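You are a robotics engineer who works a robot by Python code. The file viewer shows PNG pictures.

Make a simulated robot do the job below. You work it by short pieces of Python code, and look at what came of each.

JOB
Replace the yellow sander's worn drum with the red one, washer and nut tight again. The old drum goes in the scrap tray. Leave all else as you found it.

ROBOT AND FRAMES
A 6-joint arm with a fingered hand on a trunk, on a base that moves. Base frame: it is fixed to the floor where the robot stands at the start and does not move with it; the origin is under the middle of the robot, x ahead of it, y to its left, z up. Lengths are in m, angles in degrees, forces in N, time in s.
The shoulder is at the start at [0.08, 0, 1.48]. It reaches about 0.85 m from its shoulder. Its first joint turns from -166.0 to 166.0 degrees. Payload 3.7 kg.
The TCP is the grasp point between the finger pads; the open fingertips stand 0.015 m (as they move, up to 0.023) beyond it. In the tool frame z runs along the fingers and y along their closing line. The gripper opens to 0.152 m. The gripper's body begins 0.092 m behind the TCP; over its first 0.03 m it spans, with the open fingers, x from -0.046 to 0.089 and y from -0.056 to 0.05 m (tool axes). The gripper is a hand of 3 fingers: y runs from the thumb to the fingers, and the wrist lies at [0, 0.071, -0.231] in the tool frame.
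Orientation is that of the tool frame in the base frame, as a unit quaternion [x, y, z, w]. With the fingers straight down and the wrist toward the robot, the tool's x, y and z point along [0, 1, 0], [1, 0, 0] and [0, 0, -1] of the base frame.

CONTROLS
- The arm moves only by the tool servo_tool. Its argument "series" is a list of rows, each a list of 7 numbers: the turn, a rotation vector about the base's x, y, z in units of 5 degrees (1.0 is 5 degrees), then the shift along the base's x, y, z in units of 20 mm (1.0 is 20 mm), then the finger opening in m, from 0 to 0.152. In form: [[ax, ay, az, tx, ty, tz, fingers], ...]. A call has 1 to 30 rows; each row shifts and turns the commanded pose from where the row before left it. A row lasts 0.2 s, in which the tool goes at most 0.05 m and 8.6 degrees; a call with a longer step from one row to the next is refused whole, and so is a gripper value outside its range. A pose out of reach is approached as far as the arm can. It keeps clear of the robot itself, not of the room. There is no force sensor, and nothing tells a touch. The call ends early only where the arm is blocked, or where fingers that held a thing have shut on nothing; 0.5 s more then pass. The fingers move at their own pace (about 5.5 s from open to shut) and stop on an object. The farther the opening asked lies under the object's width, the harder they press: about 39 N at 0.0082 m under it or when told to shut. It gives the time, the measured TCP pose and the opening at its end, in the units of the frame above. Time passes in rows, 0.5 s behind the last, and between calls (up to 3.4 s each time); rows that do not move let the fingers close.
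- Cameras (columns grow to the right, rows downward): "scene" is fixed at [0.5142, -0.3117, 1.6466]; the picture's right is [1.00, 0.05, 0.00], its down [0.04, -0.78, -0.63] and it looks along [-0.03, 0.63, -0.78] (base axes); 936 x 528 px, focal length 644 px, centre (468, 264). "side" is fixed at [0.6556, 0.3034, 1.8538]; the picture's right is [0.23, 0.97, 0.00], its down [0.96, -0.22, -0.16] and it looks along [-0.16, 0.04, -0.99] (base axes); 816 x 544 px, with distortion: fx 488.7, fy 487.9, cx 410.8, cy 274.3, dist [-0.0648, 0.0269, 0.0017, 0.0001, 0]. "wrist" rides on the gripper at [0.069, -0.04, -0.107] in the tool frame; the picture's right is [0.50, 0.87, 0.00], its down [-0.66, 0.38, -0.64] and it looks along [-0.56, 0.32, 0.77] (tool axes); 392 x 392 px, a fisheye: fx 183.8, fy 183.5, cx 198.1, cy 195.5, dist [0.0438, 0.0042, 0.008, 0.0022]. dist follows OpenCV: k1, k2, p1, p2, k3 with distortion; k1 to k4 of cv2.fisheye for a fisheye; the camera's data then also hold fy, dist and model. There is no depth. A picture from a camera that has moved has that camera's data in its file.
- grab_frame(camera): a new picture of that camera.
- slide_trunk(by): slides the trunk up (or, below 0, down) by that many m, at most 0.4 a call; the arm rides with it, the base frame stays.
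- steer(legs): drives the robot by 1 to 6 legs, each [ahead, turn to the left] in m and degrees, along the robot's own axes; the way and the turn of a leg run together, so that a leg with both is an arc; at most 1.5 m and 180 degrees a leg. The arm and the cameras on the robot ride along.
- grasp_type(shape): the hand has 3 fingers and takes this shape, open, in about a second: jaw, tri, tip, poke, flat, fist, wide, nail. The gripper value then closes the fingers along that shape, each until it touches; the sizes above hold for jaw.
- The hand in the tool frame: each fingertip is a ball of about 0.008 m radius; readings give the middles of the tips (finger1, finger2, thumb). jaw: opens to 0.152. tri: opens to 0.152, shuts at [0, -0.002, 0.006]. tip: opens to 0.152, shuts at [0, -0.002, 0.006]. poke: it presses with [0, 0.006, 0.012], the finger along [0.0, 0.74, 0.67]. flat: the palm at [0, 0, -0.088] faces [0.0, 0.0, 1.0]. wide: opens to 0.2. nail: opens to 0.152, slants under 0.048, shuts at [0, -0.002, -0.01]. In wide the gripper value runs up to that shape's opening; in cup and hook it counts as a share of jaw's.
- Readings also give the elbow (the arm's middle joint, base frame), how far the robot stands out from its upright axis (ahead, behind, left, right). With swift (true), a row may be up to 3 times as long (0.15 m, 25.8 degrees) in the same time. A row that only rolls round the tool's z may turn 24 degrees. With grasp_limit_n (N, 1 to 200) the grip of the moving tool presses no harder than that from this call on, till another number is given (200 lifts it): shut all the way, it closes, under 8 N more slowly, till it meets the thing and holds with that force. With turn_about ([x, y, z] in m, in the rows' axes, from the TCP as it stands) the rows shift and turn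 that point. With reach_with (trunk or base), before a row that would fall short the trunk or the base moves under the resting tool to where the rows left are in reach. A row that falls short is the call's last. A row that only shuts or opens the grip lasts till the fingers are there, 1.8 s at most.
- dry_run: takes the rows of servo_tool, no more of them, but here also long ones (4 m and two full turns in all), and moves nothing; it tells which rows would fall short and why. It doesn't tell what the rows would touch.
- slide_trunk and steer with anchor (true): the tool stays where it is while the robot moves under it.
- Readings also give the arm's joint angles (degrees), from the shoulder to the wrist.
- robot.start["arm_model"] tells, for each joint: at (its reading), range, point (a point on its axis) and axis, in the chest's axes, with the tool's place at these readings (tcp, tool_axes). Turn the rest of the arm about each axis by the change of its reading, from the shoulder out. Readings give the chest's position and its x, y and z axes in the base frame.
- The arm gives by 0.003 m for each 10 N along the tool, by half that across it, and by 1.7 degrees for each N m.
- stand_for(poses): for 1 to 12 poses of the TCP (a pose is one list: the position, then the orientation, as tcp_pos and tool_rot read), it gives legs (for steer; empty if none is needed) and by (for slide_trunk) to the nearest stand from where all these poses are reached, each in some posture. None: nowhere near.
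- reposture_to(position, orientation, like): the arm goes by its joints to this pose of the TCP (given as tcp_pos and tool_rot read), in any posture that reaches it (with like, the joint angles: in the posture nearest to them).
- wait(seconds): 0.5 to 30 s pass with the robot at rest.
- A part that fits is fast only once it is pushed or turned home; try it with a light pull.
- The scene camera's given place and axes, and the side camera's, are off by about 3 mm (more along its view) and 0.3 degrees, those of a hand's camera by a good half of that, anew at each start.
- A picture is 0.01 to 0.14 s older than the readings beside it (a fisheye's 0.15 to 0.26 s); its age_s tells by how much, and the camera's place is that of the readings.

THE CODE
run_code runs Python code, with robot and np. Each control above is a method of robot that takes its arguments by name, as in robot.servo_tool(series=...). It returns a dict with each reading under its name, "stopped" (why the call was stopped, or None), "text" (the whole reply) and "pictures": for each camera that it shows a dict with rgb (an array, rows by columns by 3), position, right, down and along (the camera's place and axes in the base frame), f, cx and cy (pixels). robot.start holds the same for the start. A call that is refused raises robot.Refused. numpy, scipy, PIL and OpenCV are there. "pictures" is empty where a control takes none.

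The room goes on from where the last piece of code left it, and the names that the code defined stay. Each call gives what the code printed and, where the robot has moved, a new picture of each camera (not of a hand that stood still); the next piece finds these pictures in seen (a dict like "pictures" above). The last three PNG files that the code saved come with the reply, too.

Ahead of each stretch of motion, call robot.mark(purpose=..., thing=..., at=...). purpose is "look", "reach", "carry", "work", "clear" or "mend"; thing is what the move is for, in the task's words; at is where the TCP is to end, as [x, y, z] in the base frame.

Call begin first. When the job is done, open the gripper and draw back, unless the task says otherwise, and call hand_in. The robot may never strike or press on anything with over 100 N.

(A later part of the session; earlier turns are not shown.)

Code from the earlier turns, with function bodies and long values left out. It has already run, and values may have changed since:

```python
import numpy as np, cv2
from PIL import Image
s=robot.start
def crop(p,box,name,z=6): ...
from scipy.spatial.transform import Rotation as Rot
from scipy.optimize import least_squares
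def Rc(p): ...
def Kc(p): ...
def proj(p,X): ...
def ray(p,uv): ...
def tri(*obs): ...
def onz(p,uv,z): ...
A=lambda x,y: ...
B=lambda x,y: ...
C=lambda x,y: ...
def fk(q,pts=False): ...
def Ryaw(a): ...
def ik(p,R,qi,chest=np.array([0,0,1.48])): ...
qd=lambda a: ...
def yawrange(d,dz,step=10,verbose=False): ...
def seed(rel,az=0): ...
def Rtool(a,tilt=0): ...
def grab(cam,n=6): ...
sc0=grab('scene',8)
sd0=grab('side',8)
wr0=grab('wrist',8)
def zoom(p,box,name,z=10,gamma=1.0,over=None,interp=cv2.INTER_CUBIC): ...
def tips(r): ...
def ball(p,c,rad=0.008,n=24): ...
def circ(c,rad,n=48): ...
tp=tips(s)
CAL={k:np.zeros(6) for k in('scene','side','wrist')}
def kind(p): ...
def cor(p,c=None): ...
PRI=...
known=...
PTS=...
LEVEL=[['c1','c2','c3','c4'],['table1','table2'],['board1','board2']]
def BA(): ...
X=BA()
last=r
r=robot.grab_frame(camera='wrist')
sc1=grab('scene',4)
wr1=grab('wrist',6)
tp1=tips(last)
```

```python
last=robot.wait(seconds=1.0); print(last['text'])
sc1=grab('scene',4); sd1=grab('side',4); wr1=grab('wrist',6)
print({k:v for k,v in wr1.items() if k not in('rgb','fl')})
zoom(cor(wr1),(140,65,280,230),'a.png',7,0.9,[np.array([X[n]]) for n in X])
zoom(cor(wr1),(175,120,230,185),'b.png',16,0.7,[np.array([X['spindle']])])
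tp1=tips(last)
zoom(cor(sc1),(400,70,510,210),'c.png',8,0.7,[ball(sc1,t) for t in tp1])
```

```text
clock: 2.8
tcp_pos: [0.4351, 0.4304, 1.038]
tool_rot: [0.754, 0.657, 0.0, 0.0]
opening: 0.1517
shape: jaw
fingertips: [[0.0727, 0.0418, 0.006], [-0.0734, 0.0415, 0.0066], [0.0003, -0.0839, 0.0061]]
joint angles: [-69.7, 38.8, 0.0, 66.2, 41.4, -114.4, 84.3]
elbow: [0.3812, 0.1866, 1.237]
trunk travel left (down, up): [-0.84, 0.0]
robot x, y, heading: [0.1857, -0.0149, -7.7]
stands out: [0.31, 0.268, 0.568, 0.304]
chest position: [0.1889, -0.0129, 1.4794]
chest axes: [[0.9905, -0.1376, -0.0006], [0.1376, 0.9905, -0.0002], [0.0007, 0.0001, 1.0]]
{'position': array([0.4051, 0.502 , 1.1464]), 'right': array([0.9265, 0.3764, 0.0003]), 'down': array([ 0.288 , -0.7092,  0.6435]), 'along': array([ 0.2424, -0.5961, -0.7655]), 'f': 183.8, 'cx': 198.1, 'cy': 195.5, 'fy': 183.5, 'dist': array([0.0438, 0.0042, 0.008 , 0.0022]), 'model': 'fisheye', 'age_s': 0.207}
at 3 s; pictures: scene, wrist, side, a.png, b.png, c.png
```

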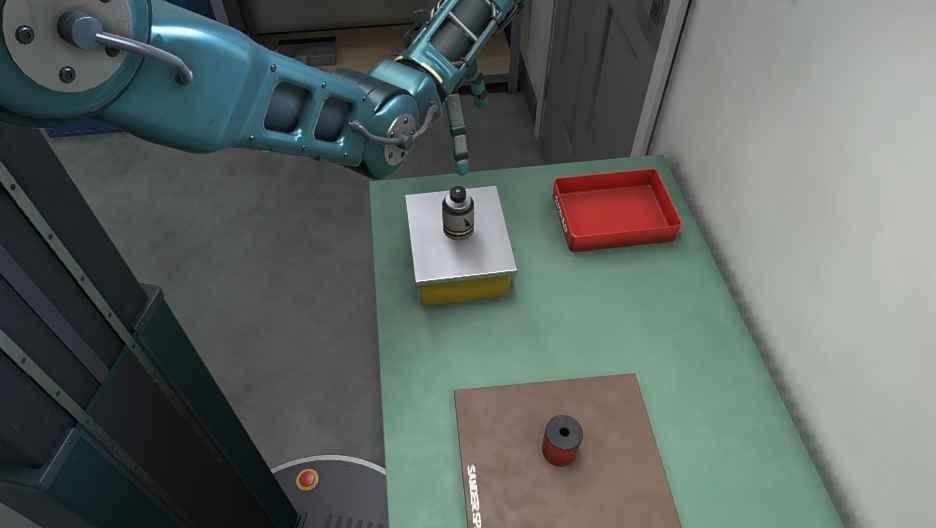

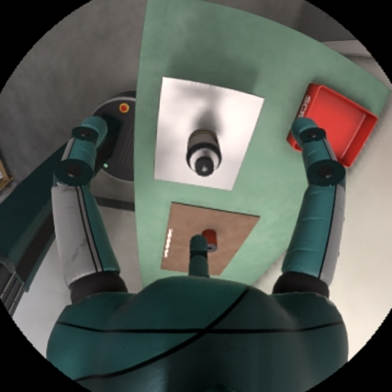

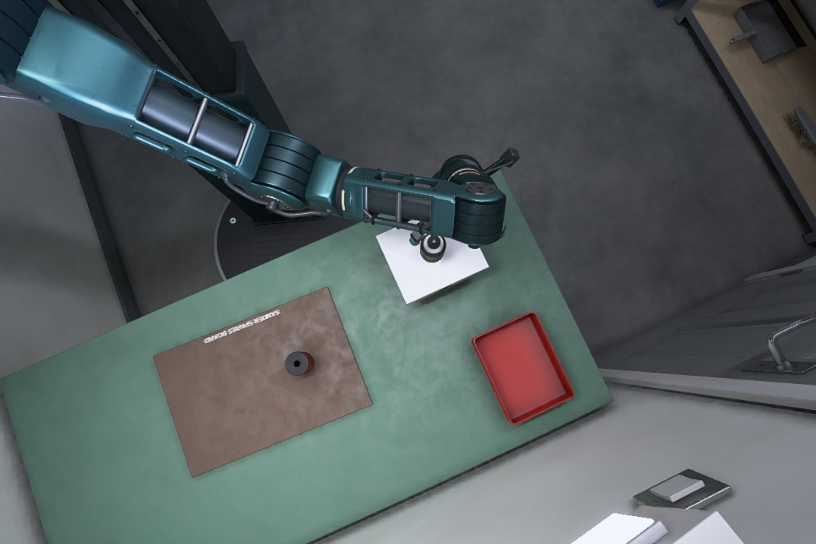

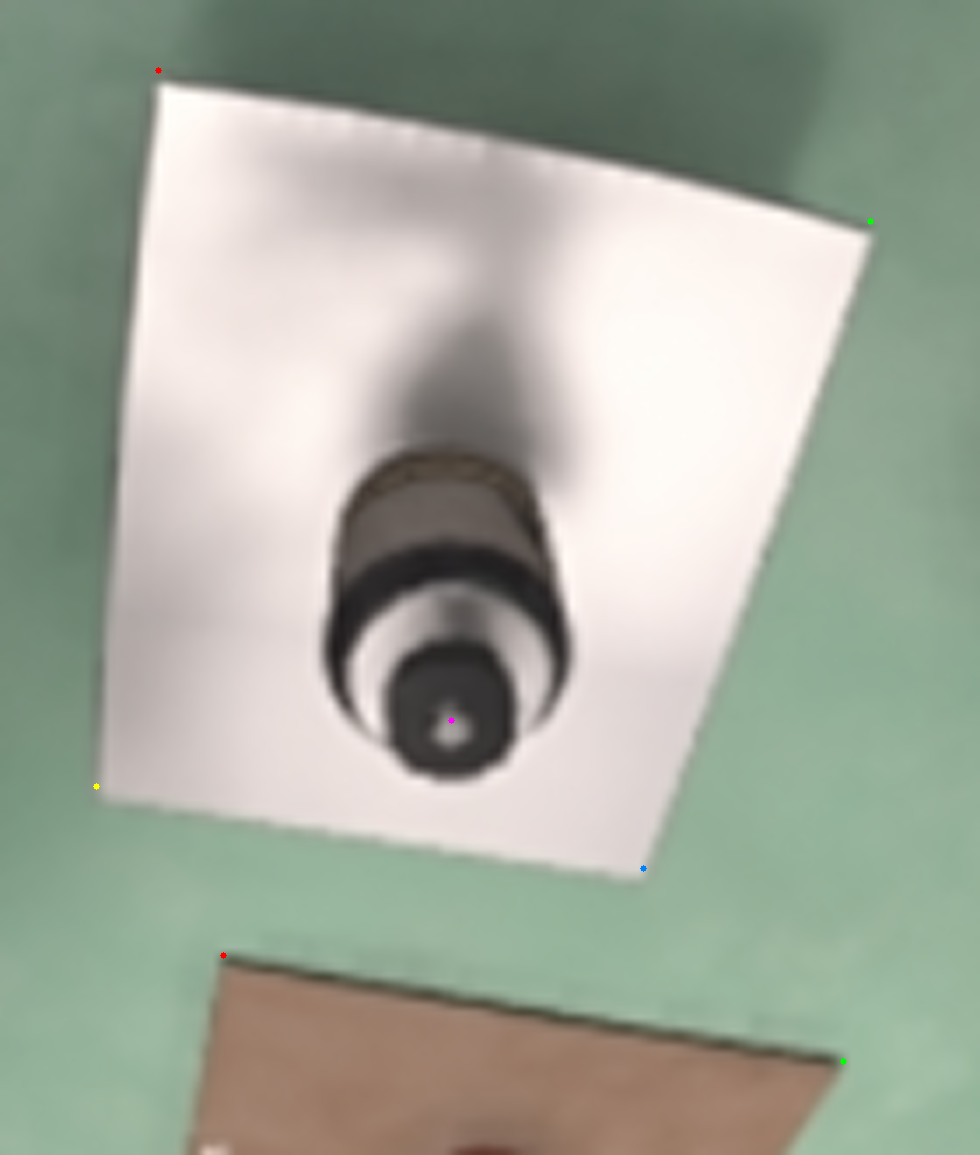

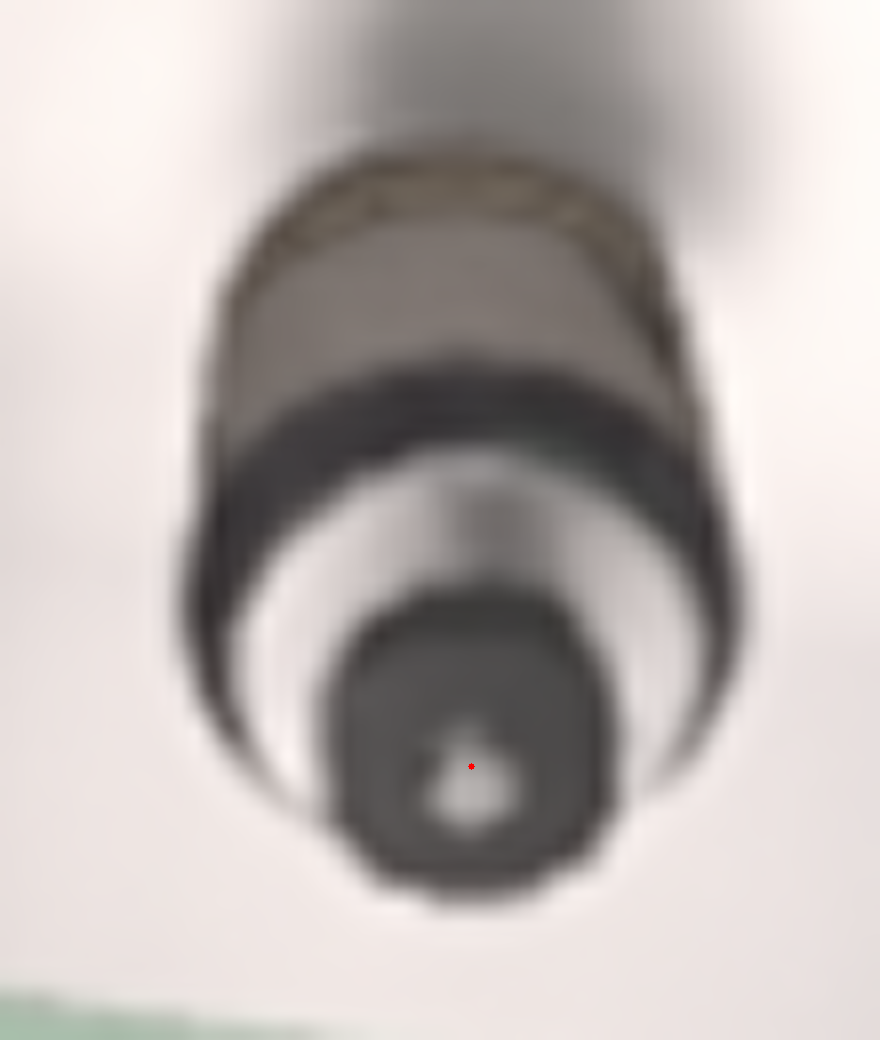

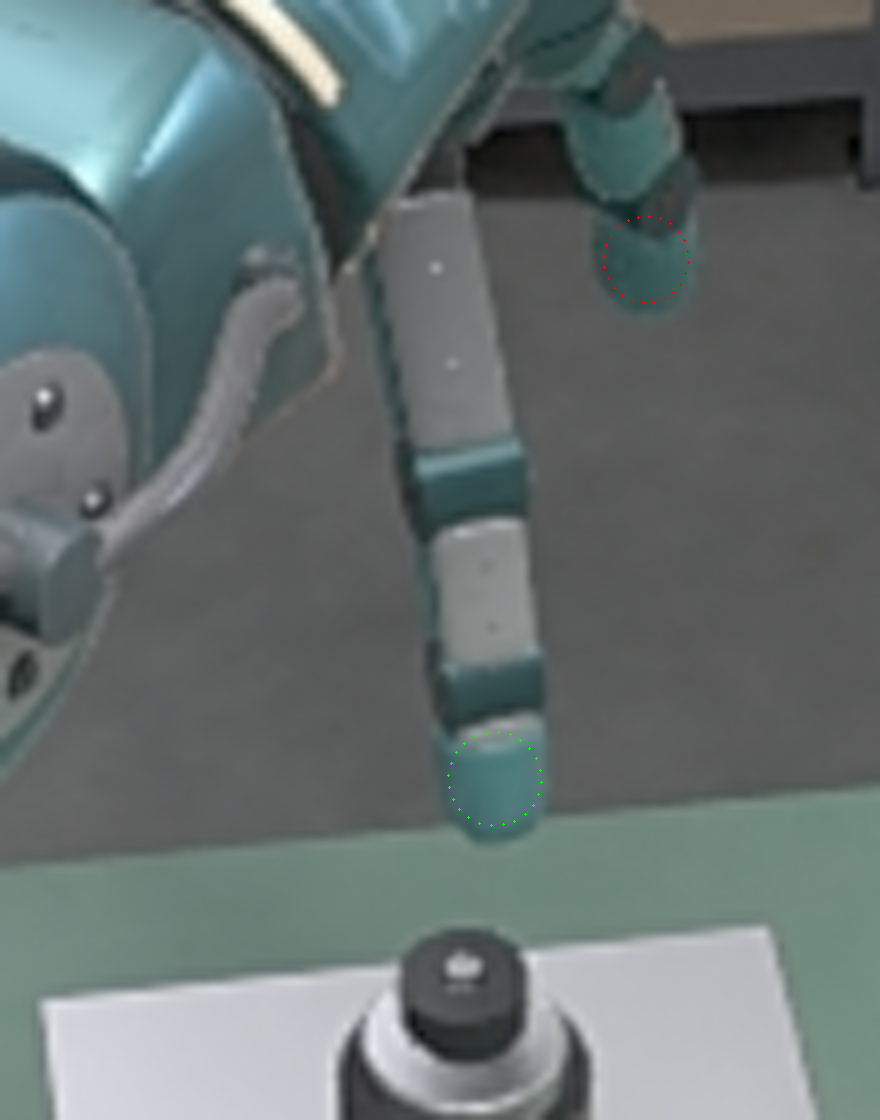

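```python
def yawof(r):
    R=Rot.from_quat(r['tool_rot']).as_matrix(); return np.degrees(np.arctan2(R[1,1],R[0,1]))
cmd={'p':np.array([0.4349,0.4294,1.0386]),'yaw':-7.89,'g':0.152,'tilt':np.zeros(3)}
LOG=[]
def Rof(yaw,tilt): return Rot.from_rotvec(np.radians(tilt)).as_matrix()@Ryaw(yaw)
def mkrows(states,c=None):
    c=dict(c or cmd); rows=[]
    for st in states:
        rv=np.degrees(Rot.from_matrix(Rof(st['yaw'],st['tilt'])@Rof(c['yaw'],c['tilt']).T).as_rotvec())
        rows.append([float(v) for v in (*(rv/5),*((st['p']-c['p'])/0.02),st['g'])]); c=st
    return rows
def seg(c,n,p=None,yaw=None,g=None,tilt=None,ease=True,gstep=False):
    e={'p':c['p'] if p is None else np.array(p,float),'yaw':c['yaw'] if yaw is None else yaw,'g':c['g'] if g is None else g,'tilt':c['tilt'] if tilt is None else np.array(tilt,float)}
    out=[]
    for i in range(1,n+1):
        t=i/n; u=t*t*(3-2*t) if ease else t
        st={k:c[k]+(e[k]-c[k])*u for k in('p','yaw','tilt')}; st['g']=e['g'] if gstep else c['g']+(e['g']-c['g'])*t
        out.append(st)
    return out
def run(states,show=True,**kw):
    global cmd,last
    for i in range(0,len(states),30):
        part=states[i:i+30]
        last=robot.servo_tool(series=mkrows(part),**kw)
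        cmd=dict(part[-1])
        LOG.append((dict(cmd),{k:v for k,v in last.items() if k!='pictures'}))
        if last['stopped']:
            print('STOPPED',last['text']); return last
    if show: rep()
    return last
def rep():
    r=last; R=Rot.from_quat(r['tool_rot']).as_matrix()
    print('t',r['clock'],'cmd',cmd['p'],round(cmd['yaw'],1),'meas-cmd mm',((np.array(r['tcp_pos'])-cmd['p'])*1000).round(1),'rot err',np.degrees(Rot.from_matrix(R@Rof(cmd['yaw'],cmd['tilt']).T).as_rotvec()).round(2),'open',r['opening'])
    print('  tips',r['fingertips'],'q',r['joint angles'],'trunk',r['trunk travel left (down, up)'])
    ex=[l for l in r['text'].split('\n') if l.split(':')[0] not in r]
    if ex: print('  ',ex)
def dry(states): print(robot.dry_run(series=mkrows(states))['text'].split('\n')[0])
D=lambda x,y:(140+x/7,65+y/7)
for n,uv in [('c1',D(158,82)),('c2',D(876,233)),('c3',D(643,880)),('c4',D(98,798)),('board1',D(222,962)),('board2',D(843,1066)),('spindle',(175+472/16,120+792/16))]: PTS[n].append((wr1,uv))
known+=[(sc1,tp1[0],(400+646/8,70+264/8),.8),(sc1,tp1[1],(400+494/8,70+786/8),.8)]
X=BA()
st=seg(cmd,20,p=[X['spindle'][0],X['spindle'][1],0.972],yaw=-101,g=0.046,gstep=True)
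dry(st)
run(st)
```

```text
scene [-3.9069  0.3247  2.5785] [0.2039 0.1474 0.0392]
side [-1.4059 -0.8881 -1.9069] [ 0.034   0.2829 -0.0498]
wrist [-1.2638  1.4392 -0.4676] [0.1935 0.2534 0.0636]
c1 [0.3615 0.4651 0.8579] [0.7 0.8 1. ] [(-0.0, 0.1), (-0.0, 0.1), (-0.1, 0.5), (-0.0, -0.5)]
c2 [0.5166 0.4961 0.8579] [0.8 0.9 1. ] [(0.3, -0.0), (-0.0, 0.2), (-0.4, -0.2)]
c3 [0.5534 0.312  0.858 ] [0.9 1.  1. ] [(0.0, 0.3), (0.0, 0.0), (0.0, -0.5)]
c4 [0.3989 0.2805 0.8578] [0.8 0.9 1. ] [(0.1, -0.3), (-0.0, 0.1), (-0.2, 1.1), (-0.1, -0.4)]
table1 [0.2688 0.5978 0.7576] [0.9 1.3 1.8] [(-0.1, -0.2), (-0.2, 0.2), (0.0, -0.0)]
table2 [0.8553 0.7062 0.7577] [1.8 2.1 1.9] [(0.1, 0.2), (0.1, -0.1)]
board1 [0.4651 0.1486 0.7649] [1.  1.2 1.7] [(0.2, -0.1), (-0.5, -0.6), (0.3, 0.2), (0.3, -0.2)]
board2 [0.7402 0.1912 0.765 ] [1.3 1.4 1.7] [(-0.2, 0.1), (0.1, 0.2), (-0.1, -0.1), (0.1, -0.2)]
red [0.6195 0.0619 0.8258] [1.2 1.4 2.1] [(-0.1, 0.1), (0.3, -0.0), (0.1, 0.3)]
estop [-0.0855  0.1894  0.249 ] [2.6 1.9 5.2] [(0.2, 0.0), (0.1, 0.1), (-0.6, 0.0)]
spindle [0.4577 0.3884 0.9499] [0.6 0.7 1. ] [(-0.1, -0.0), (-0.1, 0.1), (0.1, -0.0)]
rms 0.5380239514261234 [(-0.5, 0.7), (-0.3, -0.1), (1.1, -0.3), (-0.3, -0.3), (0.6, -0.1), (-0.5, 0.2), (1.0, 1.3), (0.1, -0.2), (-0.5, -0.4), (-0.2, -0.8)]
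every row is in reach
t 7.0 cmd [0.4577 0.3884 0.972 ] -101.0 meas-cmd mm [1.3 0.5 0.8] rot err [-0.1   0.12  0.22] open 0.0456
  tips [[0.0265, 0.0148, 0.0056], [-0.0272, 0.0158, 0.0062], [-0.0002, -0.0317, 0.0061]] q [-70.3, 15.6, 0.0, 91.2, 11.6, -68.5, 162.9] trunk [-0.84, 0.0]
at 7 s; pictures: scene, wrist, side
```

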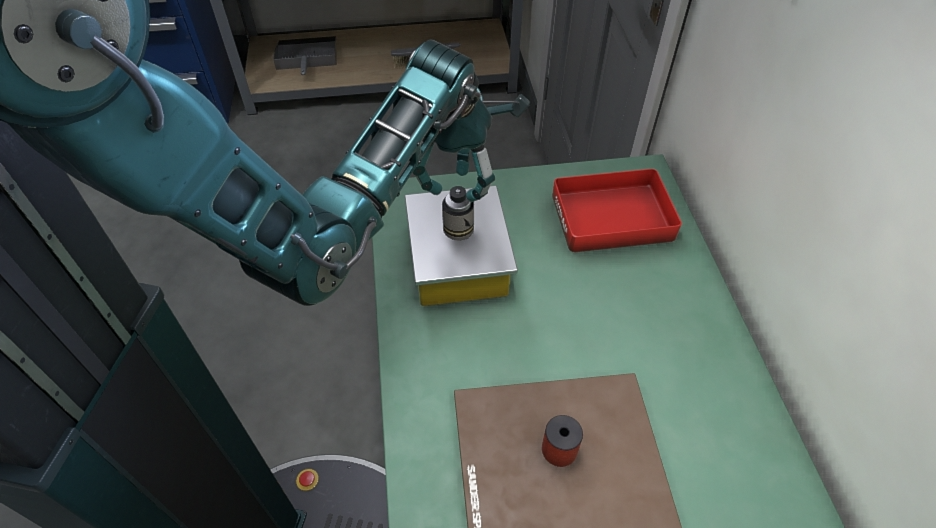

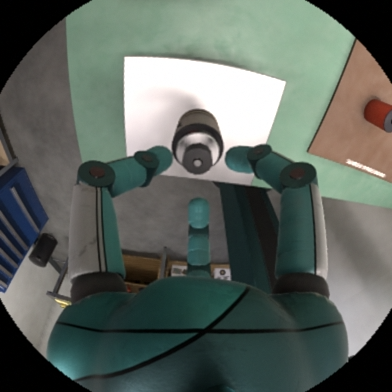

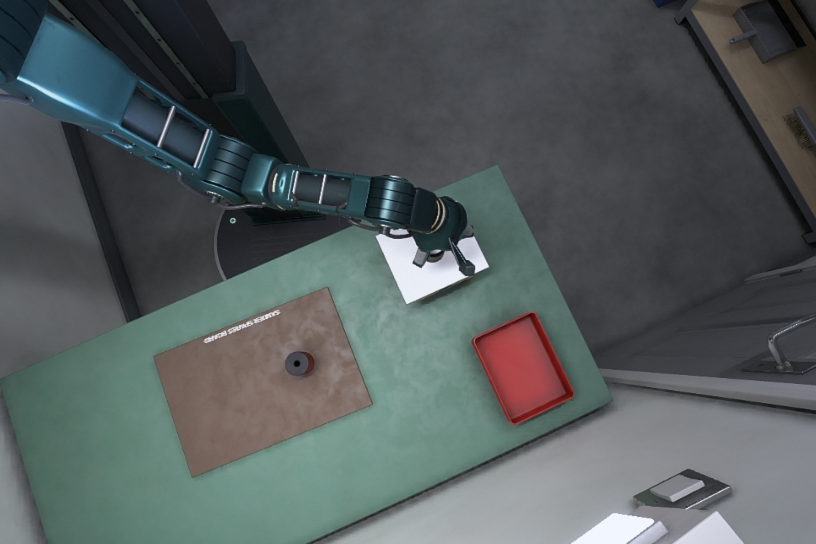

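```python
sc2=grab('scene',4); wr2=grab('wrist',6); r2=last; tp2=tips(last)
Rm=Rot.from_quat(last['tool_rot']).as_matrix()
print((wr2['position']-last['tcp_pos'])@Rm)
SP=X['spindle']
def stack(c,zs=((0.9499,.004),(0.9468,.0125),(0.936,.0125),(0.928,.0195),(0.920,.025),(0.858,.025))): return [circ([c[0],c[1],z],r) for z,r in zs]
zoom(cor(wr2),(110,45,300,235),'a.png',6,0.9,[np.array([X[n]]) for n in X]+[ball(wr2,t) for t in tp2])
zoom(cor(wr2),(165,102,230,182),'b.png',14,0.7,stack(SP))
zoom(cor(sc2),(405,140,505,245),'c.png',10,0.7,stack(SP)+[ball(sc2,t) for t in tp2])
```

```text
[ 0.0671 -0.0372 -0.1057]
at 7 s; pictures: a.png, b.png, c.png
```

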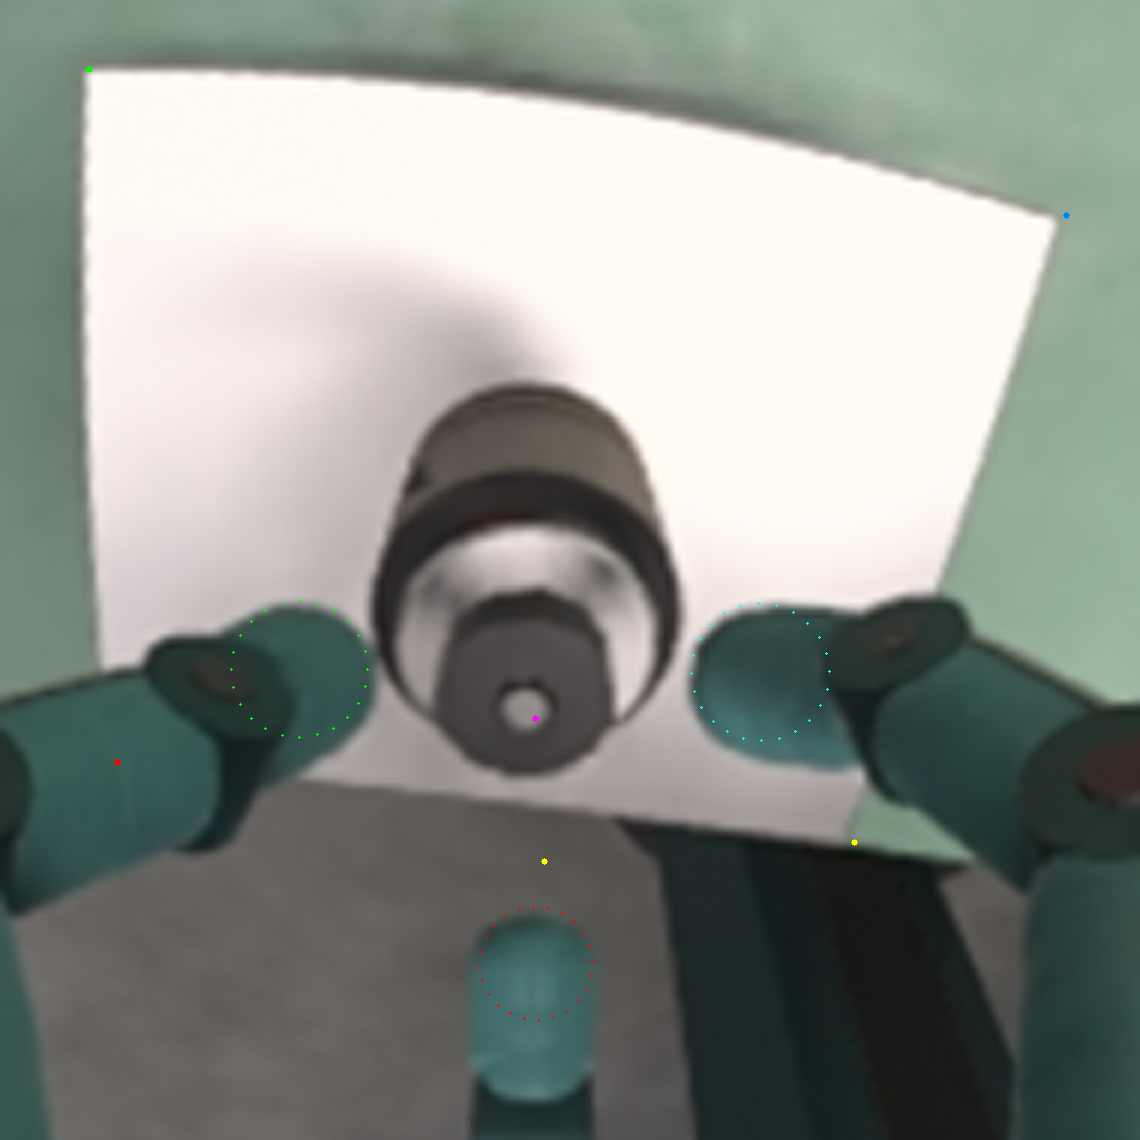

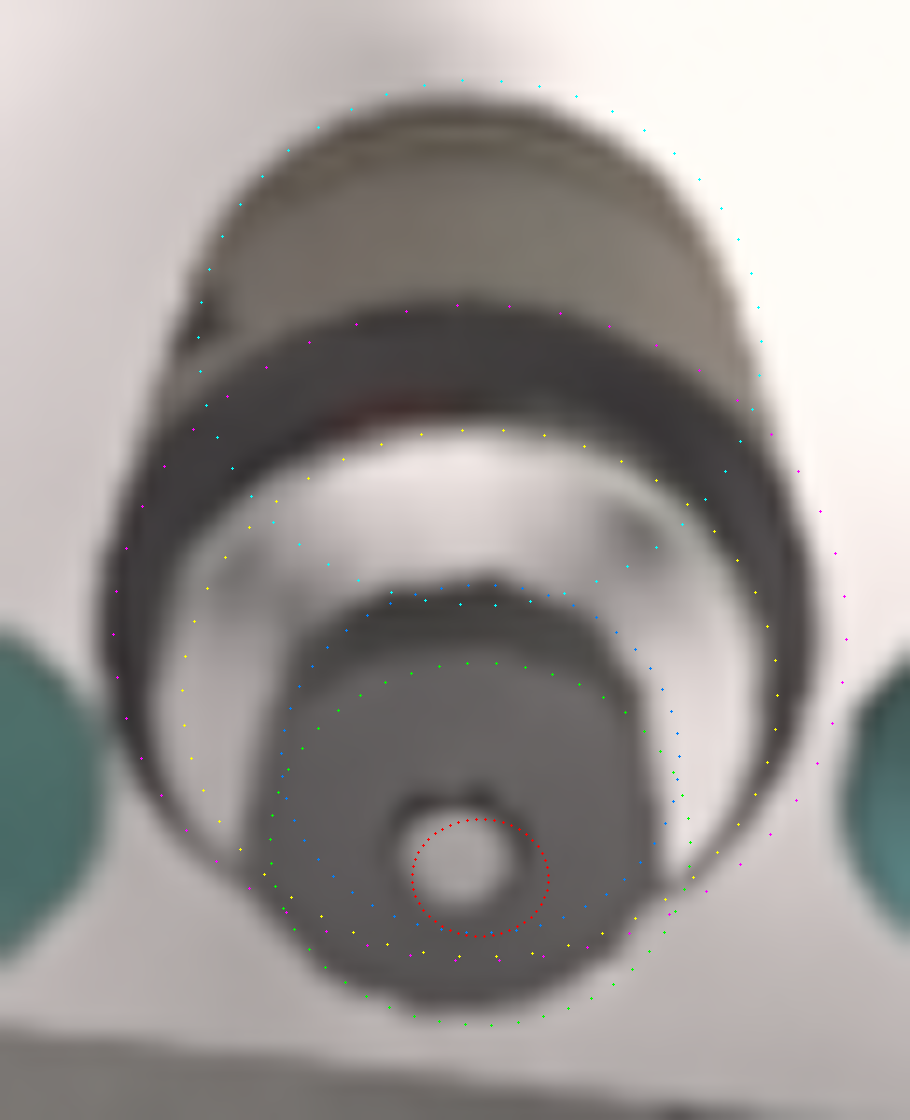

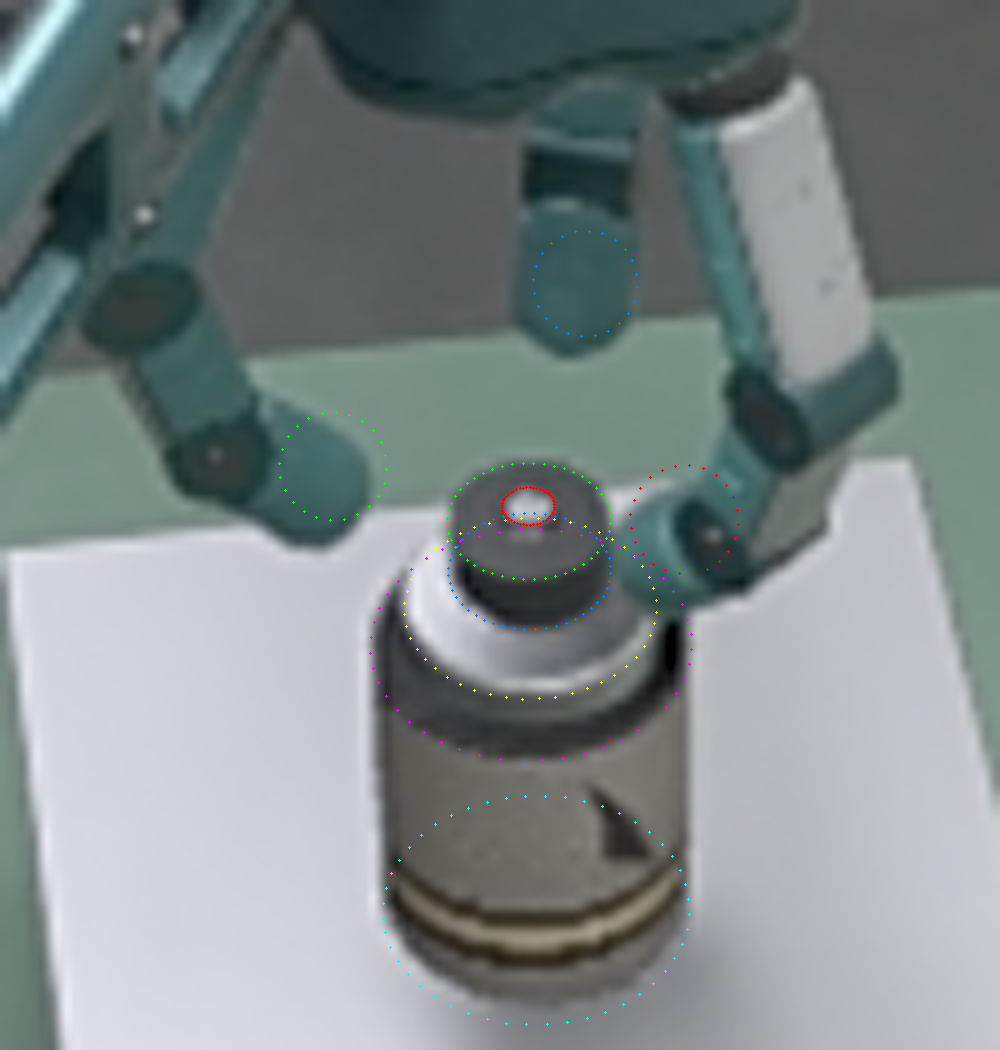

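```python
def nomtips(op,z=0.006):
    r=op/2+0.008; return np.array([[r*.866,r*.5,z],[-r*.866,r*.5,z],[0,-r,z]])
Rt=np.mean([Rc(w)@Rot.from_quat(rr['tool_rot']).as_matrix() for w,rr in[(wr0,s),(wr2,r2)]],0); U,_,V=np.linalg.svd(Rt); Rt=U@V
print(Rt)
WT={k:v for k,v in wr0.items() if k not in('rgb','fl')}; WT['position']=np.array([0.0693,-0.040,-0.107]); WT['right'],WT['down'],WT['along']=Rt
def wcam(p,R,img=None,c=None):
    w=cor(WT,c); q=dict(w); q['position']=p+R@w['position']
    for k in('right','down','along'): q[k]=R@w[k]
    if img is not None:
        q['rgb']=img['rgb']
        if 'fl' in img:q['fl']=img['fl']
    return q
E=lambda x,y:(110+x/6,45+y/6)
# stops: readings of the TCP, rotation (from the picture's axes)
def stop(r,w): 
    R=Rc(w).T@Rt
    return {'reads':[np.array(r['tcp_pos']),w['position']-R@WT['position']],'R':R}
ST={0:stop(s,wr0),1:stop({'tcp_pos':[0.4351,0.4304,1.038]},wr1),2:stop(r2,wr2)}
OBS=[] # (cam, stop, name, uv, sigma)
for n in PTS:
    for p,uv in PTS[n]:
        OBS.append((kind(p),0 if p is wr0 else 1,n,uv,.5))
OBS+=[('wrist',2,'c2',E(86,69),.5),('wrist',2,'c3',E(1059,218),.5),('wrist',2,'c4',E(845,841),.7),('wrist',2,'spindle',(165+458/14,102+858/14),.3)]
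TIPO=[] # (cam, stop, tool point, uv, sigma)
n0=nomtips(.152); n2=nomtips(.046)
for (p,Xk,uv,sg),i,k in zip(known,[0,1,2,0,1,0,2,1,0,1],[0]*8+[1,1]): TIPO.append((kind(p),k,n0[i],uv,sg))
for i,uv in [(1,(314,488)),(2,(577,298)),(0,(673,545))]: TIPO.append(('scene',2,n2[i],(405+uv[0]/10,140+uv[1]/10),.6))
for i,uv in [(2,(305,680)),(0,(763,684)),(1,(532,973))]: TIPO.append(('wrist',2,n2[i],E(*uv),.6))
FIX={'scene':sc0,'side':sd0}
def BA2():
    names=list(X); ks=list(CAL); sk=list(ST)
    def un(x):
        c={k:x[6*i:6*i+6] for i,k in enumerate(ks)}; o=18
        Pp=dict(zip(sk,x[o:o+6*len(sk)].reshape(-1,6))); o+=6*len(sk)
        return c,Pp,dict(zip(names,x[o:].reshape(-1,3)))
    def f(x):
        c,Pp,XX=un(x); r=[c[k]/PRI[k] for k in ks]; RR={}
        for k in sk:
            for rd in ST[k]['reads']: r.append((Pp[k][:3]-rd)/0.001)
            r.append(Pp[k][3:]/0.001); RR[k]=Rot.from_rotvec(Pp[k][3:]).as_matrix()@ST[k]['R']
        cams={k:cor(FIX[k],c[k]) for k in FIX}; W={k:wcam(Pp[k][:3],RR[k],c=c['wrist']) for k in sk}
        for cm,k,n,uv,sg in OBS: r.append((proj(W[k] if cm=='wrist' else cams[cm],XX[n])[0]-uv)/sg)
        for cm,k,t,uv,sg in TIPO: r.append((proj(W[k] if cm=='wrist' else cams[cm],Pp[k][:3]+RR[k]@t)[0]-uv)/sg)
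        for L in LEVEL:
            z=np.array([XX[n][2] for n in L]); r.append((z-z.mean())/0.0003)
        return np.concatenate(r)
    x0=np.r_[np.concatenate([CAL[k] for k in ks]),np.concatenate([np.r_[np.mean(ST[k]['reads'],0),0,0,0] for k in sk]),np.concatenate([X[n] for n in names])]
    r=least_squares(f,x0,x_scale=1e-3); c,Pp,XX=un(r.x)
    for k in ks: CAL[k]=c[k]; print(k,c[k][:3]*1000,np.degrees(c[k][3:]))
    for k in sk: ST[k]['p']=Pp[k][:3]; print(k,Pp[k][:3],[((rd-Pp[k][:3])*1000).round(1) for rd in ST[k]['reads']])
    X.update(XX); print(X); print('rms',np.sqrt(np.mean(r.fun**2)),np.abs(r.fun).max())
BA2()
print('plate centre',np.mean([X[k] for k in LEVEL[0]],0))
print('spindle - tcp',(X['spindle']-ST[2]['p'])*1000, 'true-cmd',(ST[2]['p']-cmd['p'])*1000)
SP=X['spindle']; z=SP[2]
ZS=((z,.0035),(z-.003,.012),(z-.014,.012),(z-.021,.020),(z-.029,.020),(z-.029,.025),(z-.089,.025))
zoom(wcam(ST[2]['p'],ST[2]['R'],wr2),(165,102,230,182),'b.png',14,0.7,stack(SP,ZS))
zoom(cor(sc0),(432,180,486,245),'a.png',16,0.7,stack(SP,ZS))
```

```text
[[ 0.4994  0.8664  0.0008]
 [-0.6627  0.3826 -0.6438]
 [-0.5581  0.321   0.7652]]
scene [-2.5784 -0.7941  5.9924] [0.1807 0.1873 0.0955]
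side [-0.0126 -0.4418  0.6763] [0.0171 0.2715 0.0505]
wrist [-0.1087  2.4204  0.0646] [0.0929 0.179  0.2657]
0 [0.1844 0.4716 1.0393] [array([-1.2, -0. , -0.6]), array([-0.3,  0.8, -0.4])]
1 [0.4349 0.4293 1.0384] [array([ 0.2,  1.1, -0.4]), array([ 0.4, -1.3,  0.9])]
2 [0.4573 0.388  0.972 ] [array([1.7, 0.9, 0.8]), array([-1.2, -1.3, -0.4])]
{'c1': array([0.3623, 0.4659, 0.8584]), 'c2': array([0.5168, 0.4972, 0.8584]), 'c3': array([0.5536, 0.3137, 0.8585]), 'c4': array([0.3998, 0.2823, 0.8583]), 'table1': array([0.2696, 0.5977, 0.7589]), 'table2': array([0.8542, 0.707 , 0.7589]), 'board1': array([0.466 , 0.1509, 0.7652]), 'board2': array([0.7403, 0.1939, 0.7653]), 'red': array([0.6201, 0.0644, 0.8263]), 'estop': array([-0.0825,  0.1903,  0.253 ]), 'spindle': array([0.4587, 0.3898, 0.9494])}
rms 0.55482951130103 1.6731875131846818
plate centre [0.4581 0.3898 0.8584]
spindle - tcp [  1.3326   1.7838 -22.6257] true-cmd [-0.3512 -0.4509  0.0205]
at 7 s; pictures: b.png, a.png
```

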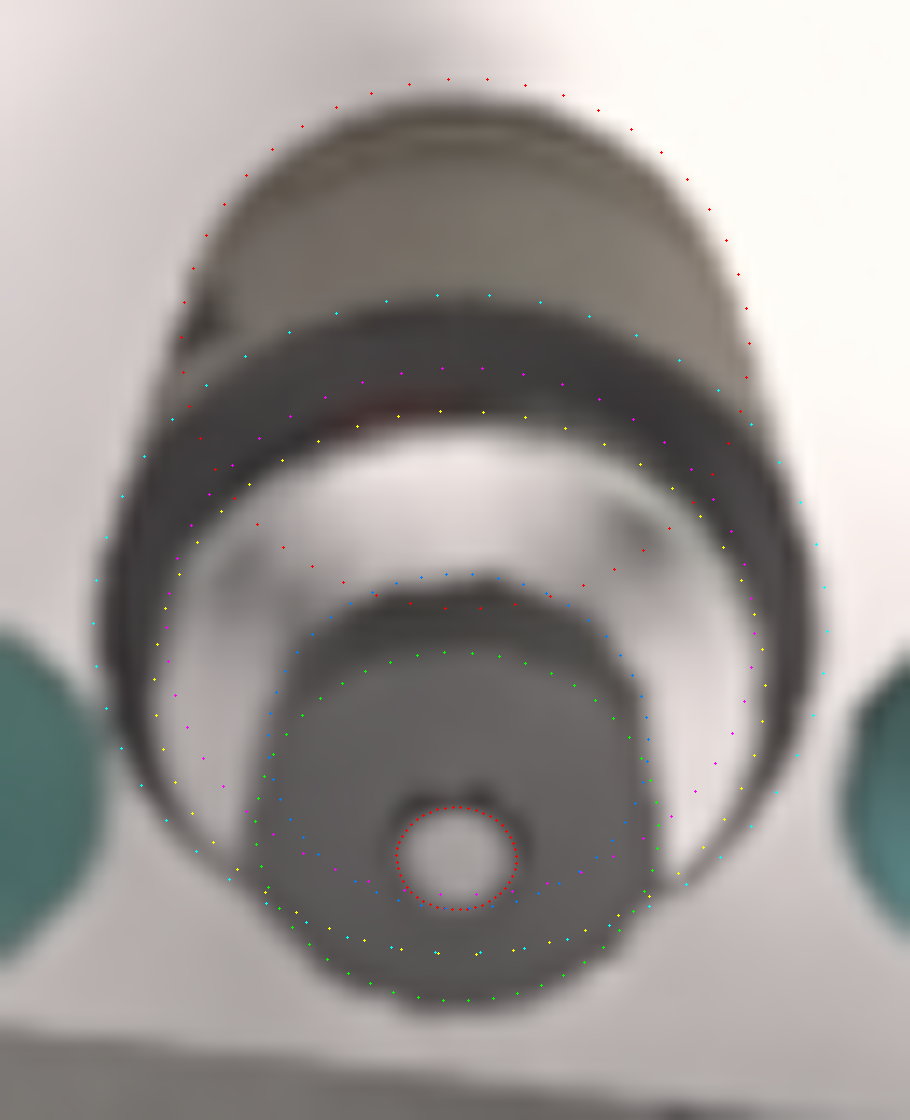

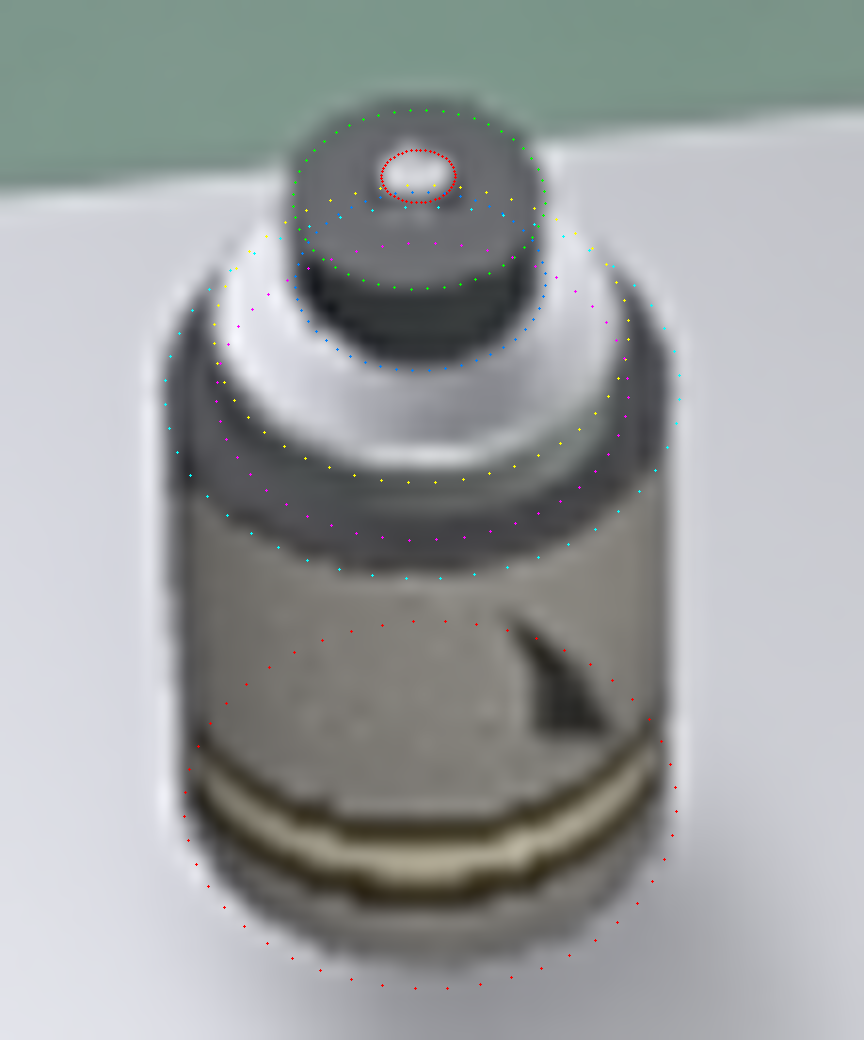

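```python
AXY=np.array([0.4589,0.3902])
robot.mark(purpose="reach",thing="nut",at=[*AXY,0.948])
st=seg(cmd,5,p=[*AXY,0.948],g=0.034,gstep=True)
st+=seg(st[-1],1)
st+=seg(st[-1],2,g=0.014,gstep=True)
run(st)
def look(names=('a.png','b.png'),over=None,wbox=(135,115,262,235),sbox=(405,150,510,255)):
    global w_,s_
    w_=grab('wrist',4); s_=grab('scene',3)
    w_=wcam(cmd['p']+OFF,Rof(cmd['yaw'],cmd['tilt']),w_); s_=cor(s_)
    zoom(w_,wbox,names[0],max(1,1000//(wbox[2]-wbox[0])),0.7,over); zoom(s_,sbox,names[1],max(1,1000//(sbox[2]-sbox[0])),0.7,over)
    return w_,s_
OFF=np.array([-0.0003,-0.0004,0])
w3,s3=look(over=[np.array([SP])])
dry(seg(cmd,30,yaw=230,ease=False))
```

```text
t 10.2 cmd [0.4589 0.3902 0.948 ] -101.0 meas-cmd mm [-1.2  0.3 -1. ] rot err [-0.08  0.35  0.45] open 0.022
  tips [[0.0154, 0.009, 0.0052], [-0.0151, 0.0084, 0.0051], [0.0002, -0.0182, 0.005]] q [-70.3, 15.4, 0.0, 86.1, 12.3, -63.4, 161.4] trunk [-0.84, 0.0]
every row is in reach
at 10 s; pictures: scene, wrist, side, a.png, b.png
```

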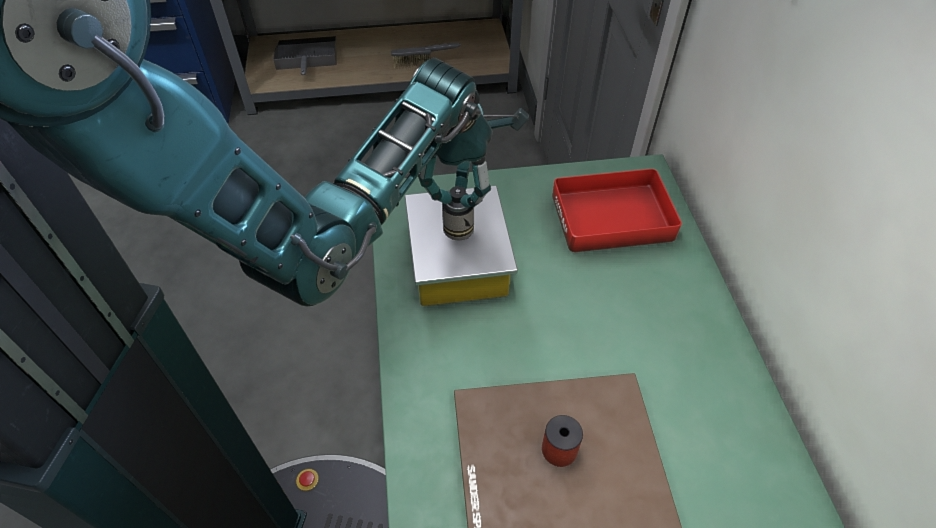

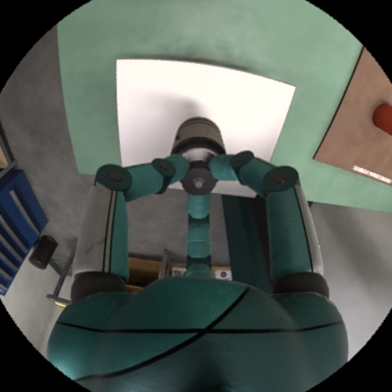

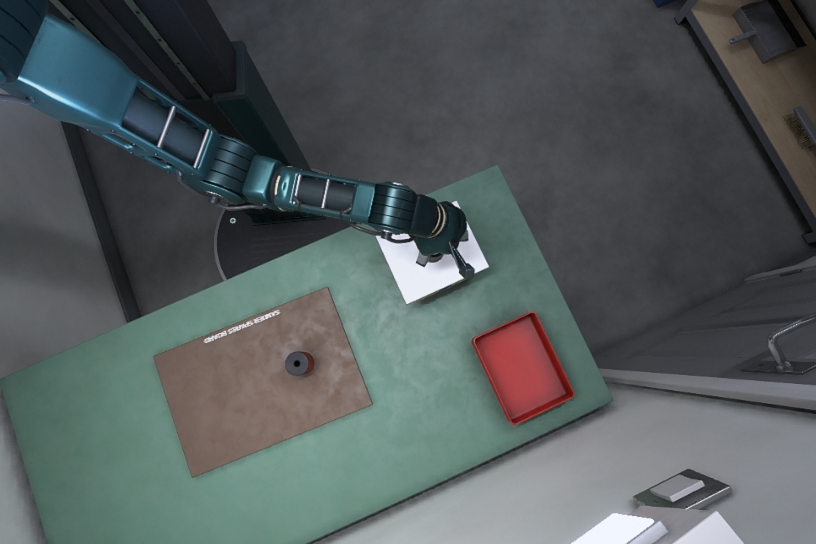

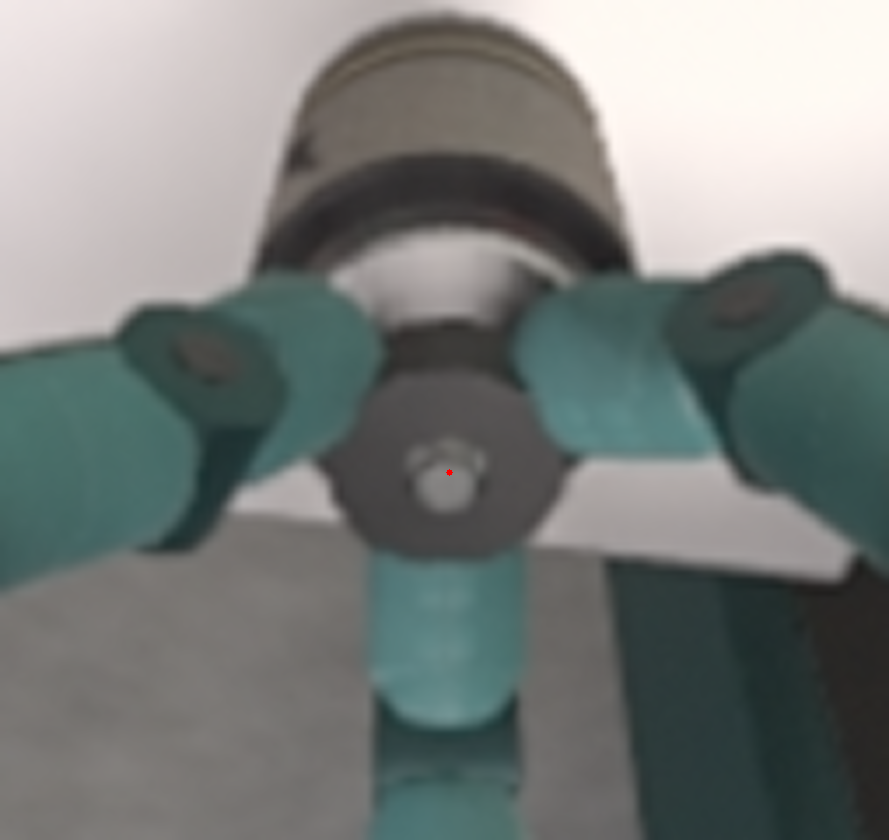

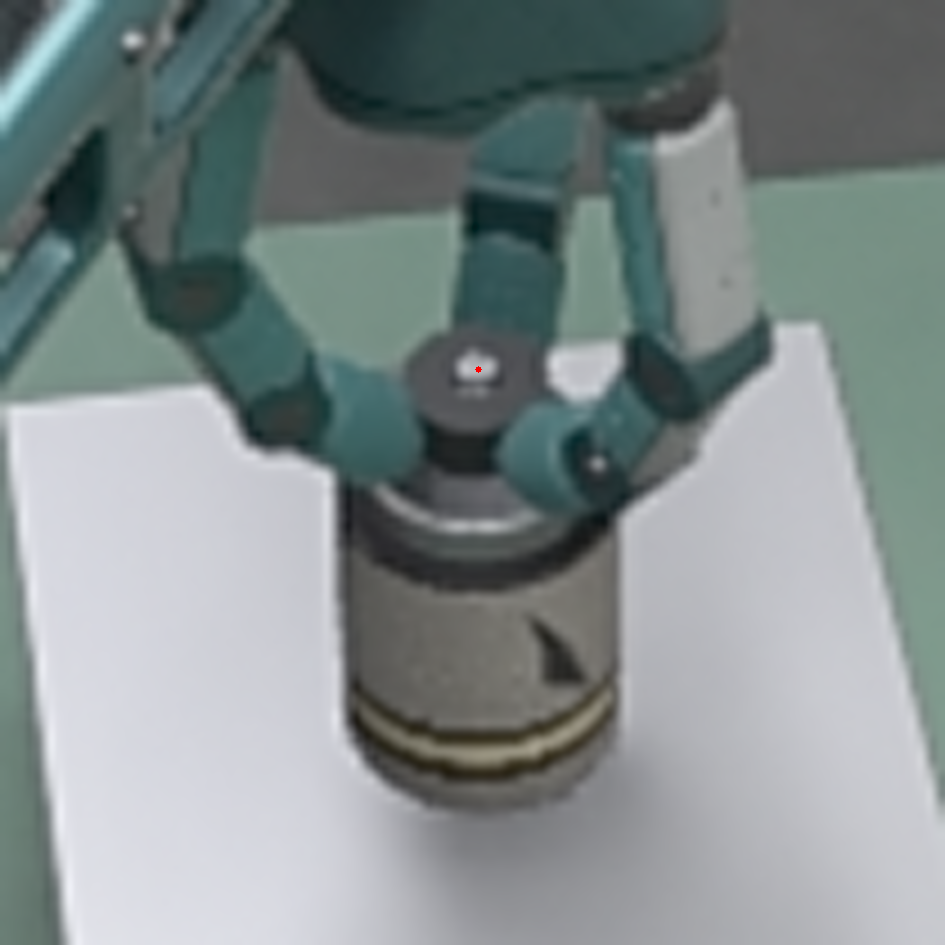

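```python
robot.mark(purpose="work",thing="nut",at=[*AXY,0.949])
run(seg(cmd,10,p=[*AXY,0.9483],yaw=-101+75,ease=False))
w4,s4=look(over=[np.array([SP])])
def pair(ws,box=(178,160,220,202),name='c.png',z=12,gamma=.7):
    Image.fromarray(np.hstack([zoom(w,box,None,z,gamma) for w in ws])).save(name)
pair([w3,w4],z=16)
```

```text
t 12.6 cmd [0.4589 0.3902 0.9483] -26.0 meas-cmd mm [-1.2  0.5 -0.8] rot err [-0.26 -0.02  0.17] open 0.022
  tips [[0.0154, 0.009, 0.0052], [-0.015, 0.0093, 0.0056], [0.0002, -0.0182, 0.005]] q [-64.2, 29.2, 0.0, 64.2, 39.9, -97.7, 86.1] trunk [-0.84, 0.0]
at 13 s; pictures: scene, wrist, side, a.png, b.png, c.png
```

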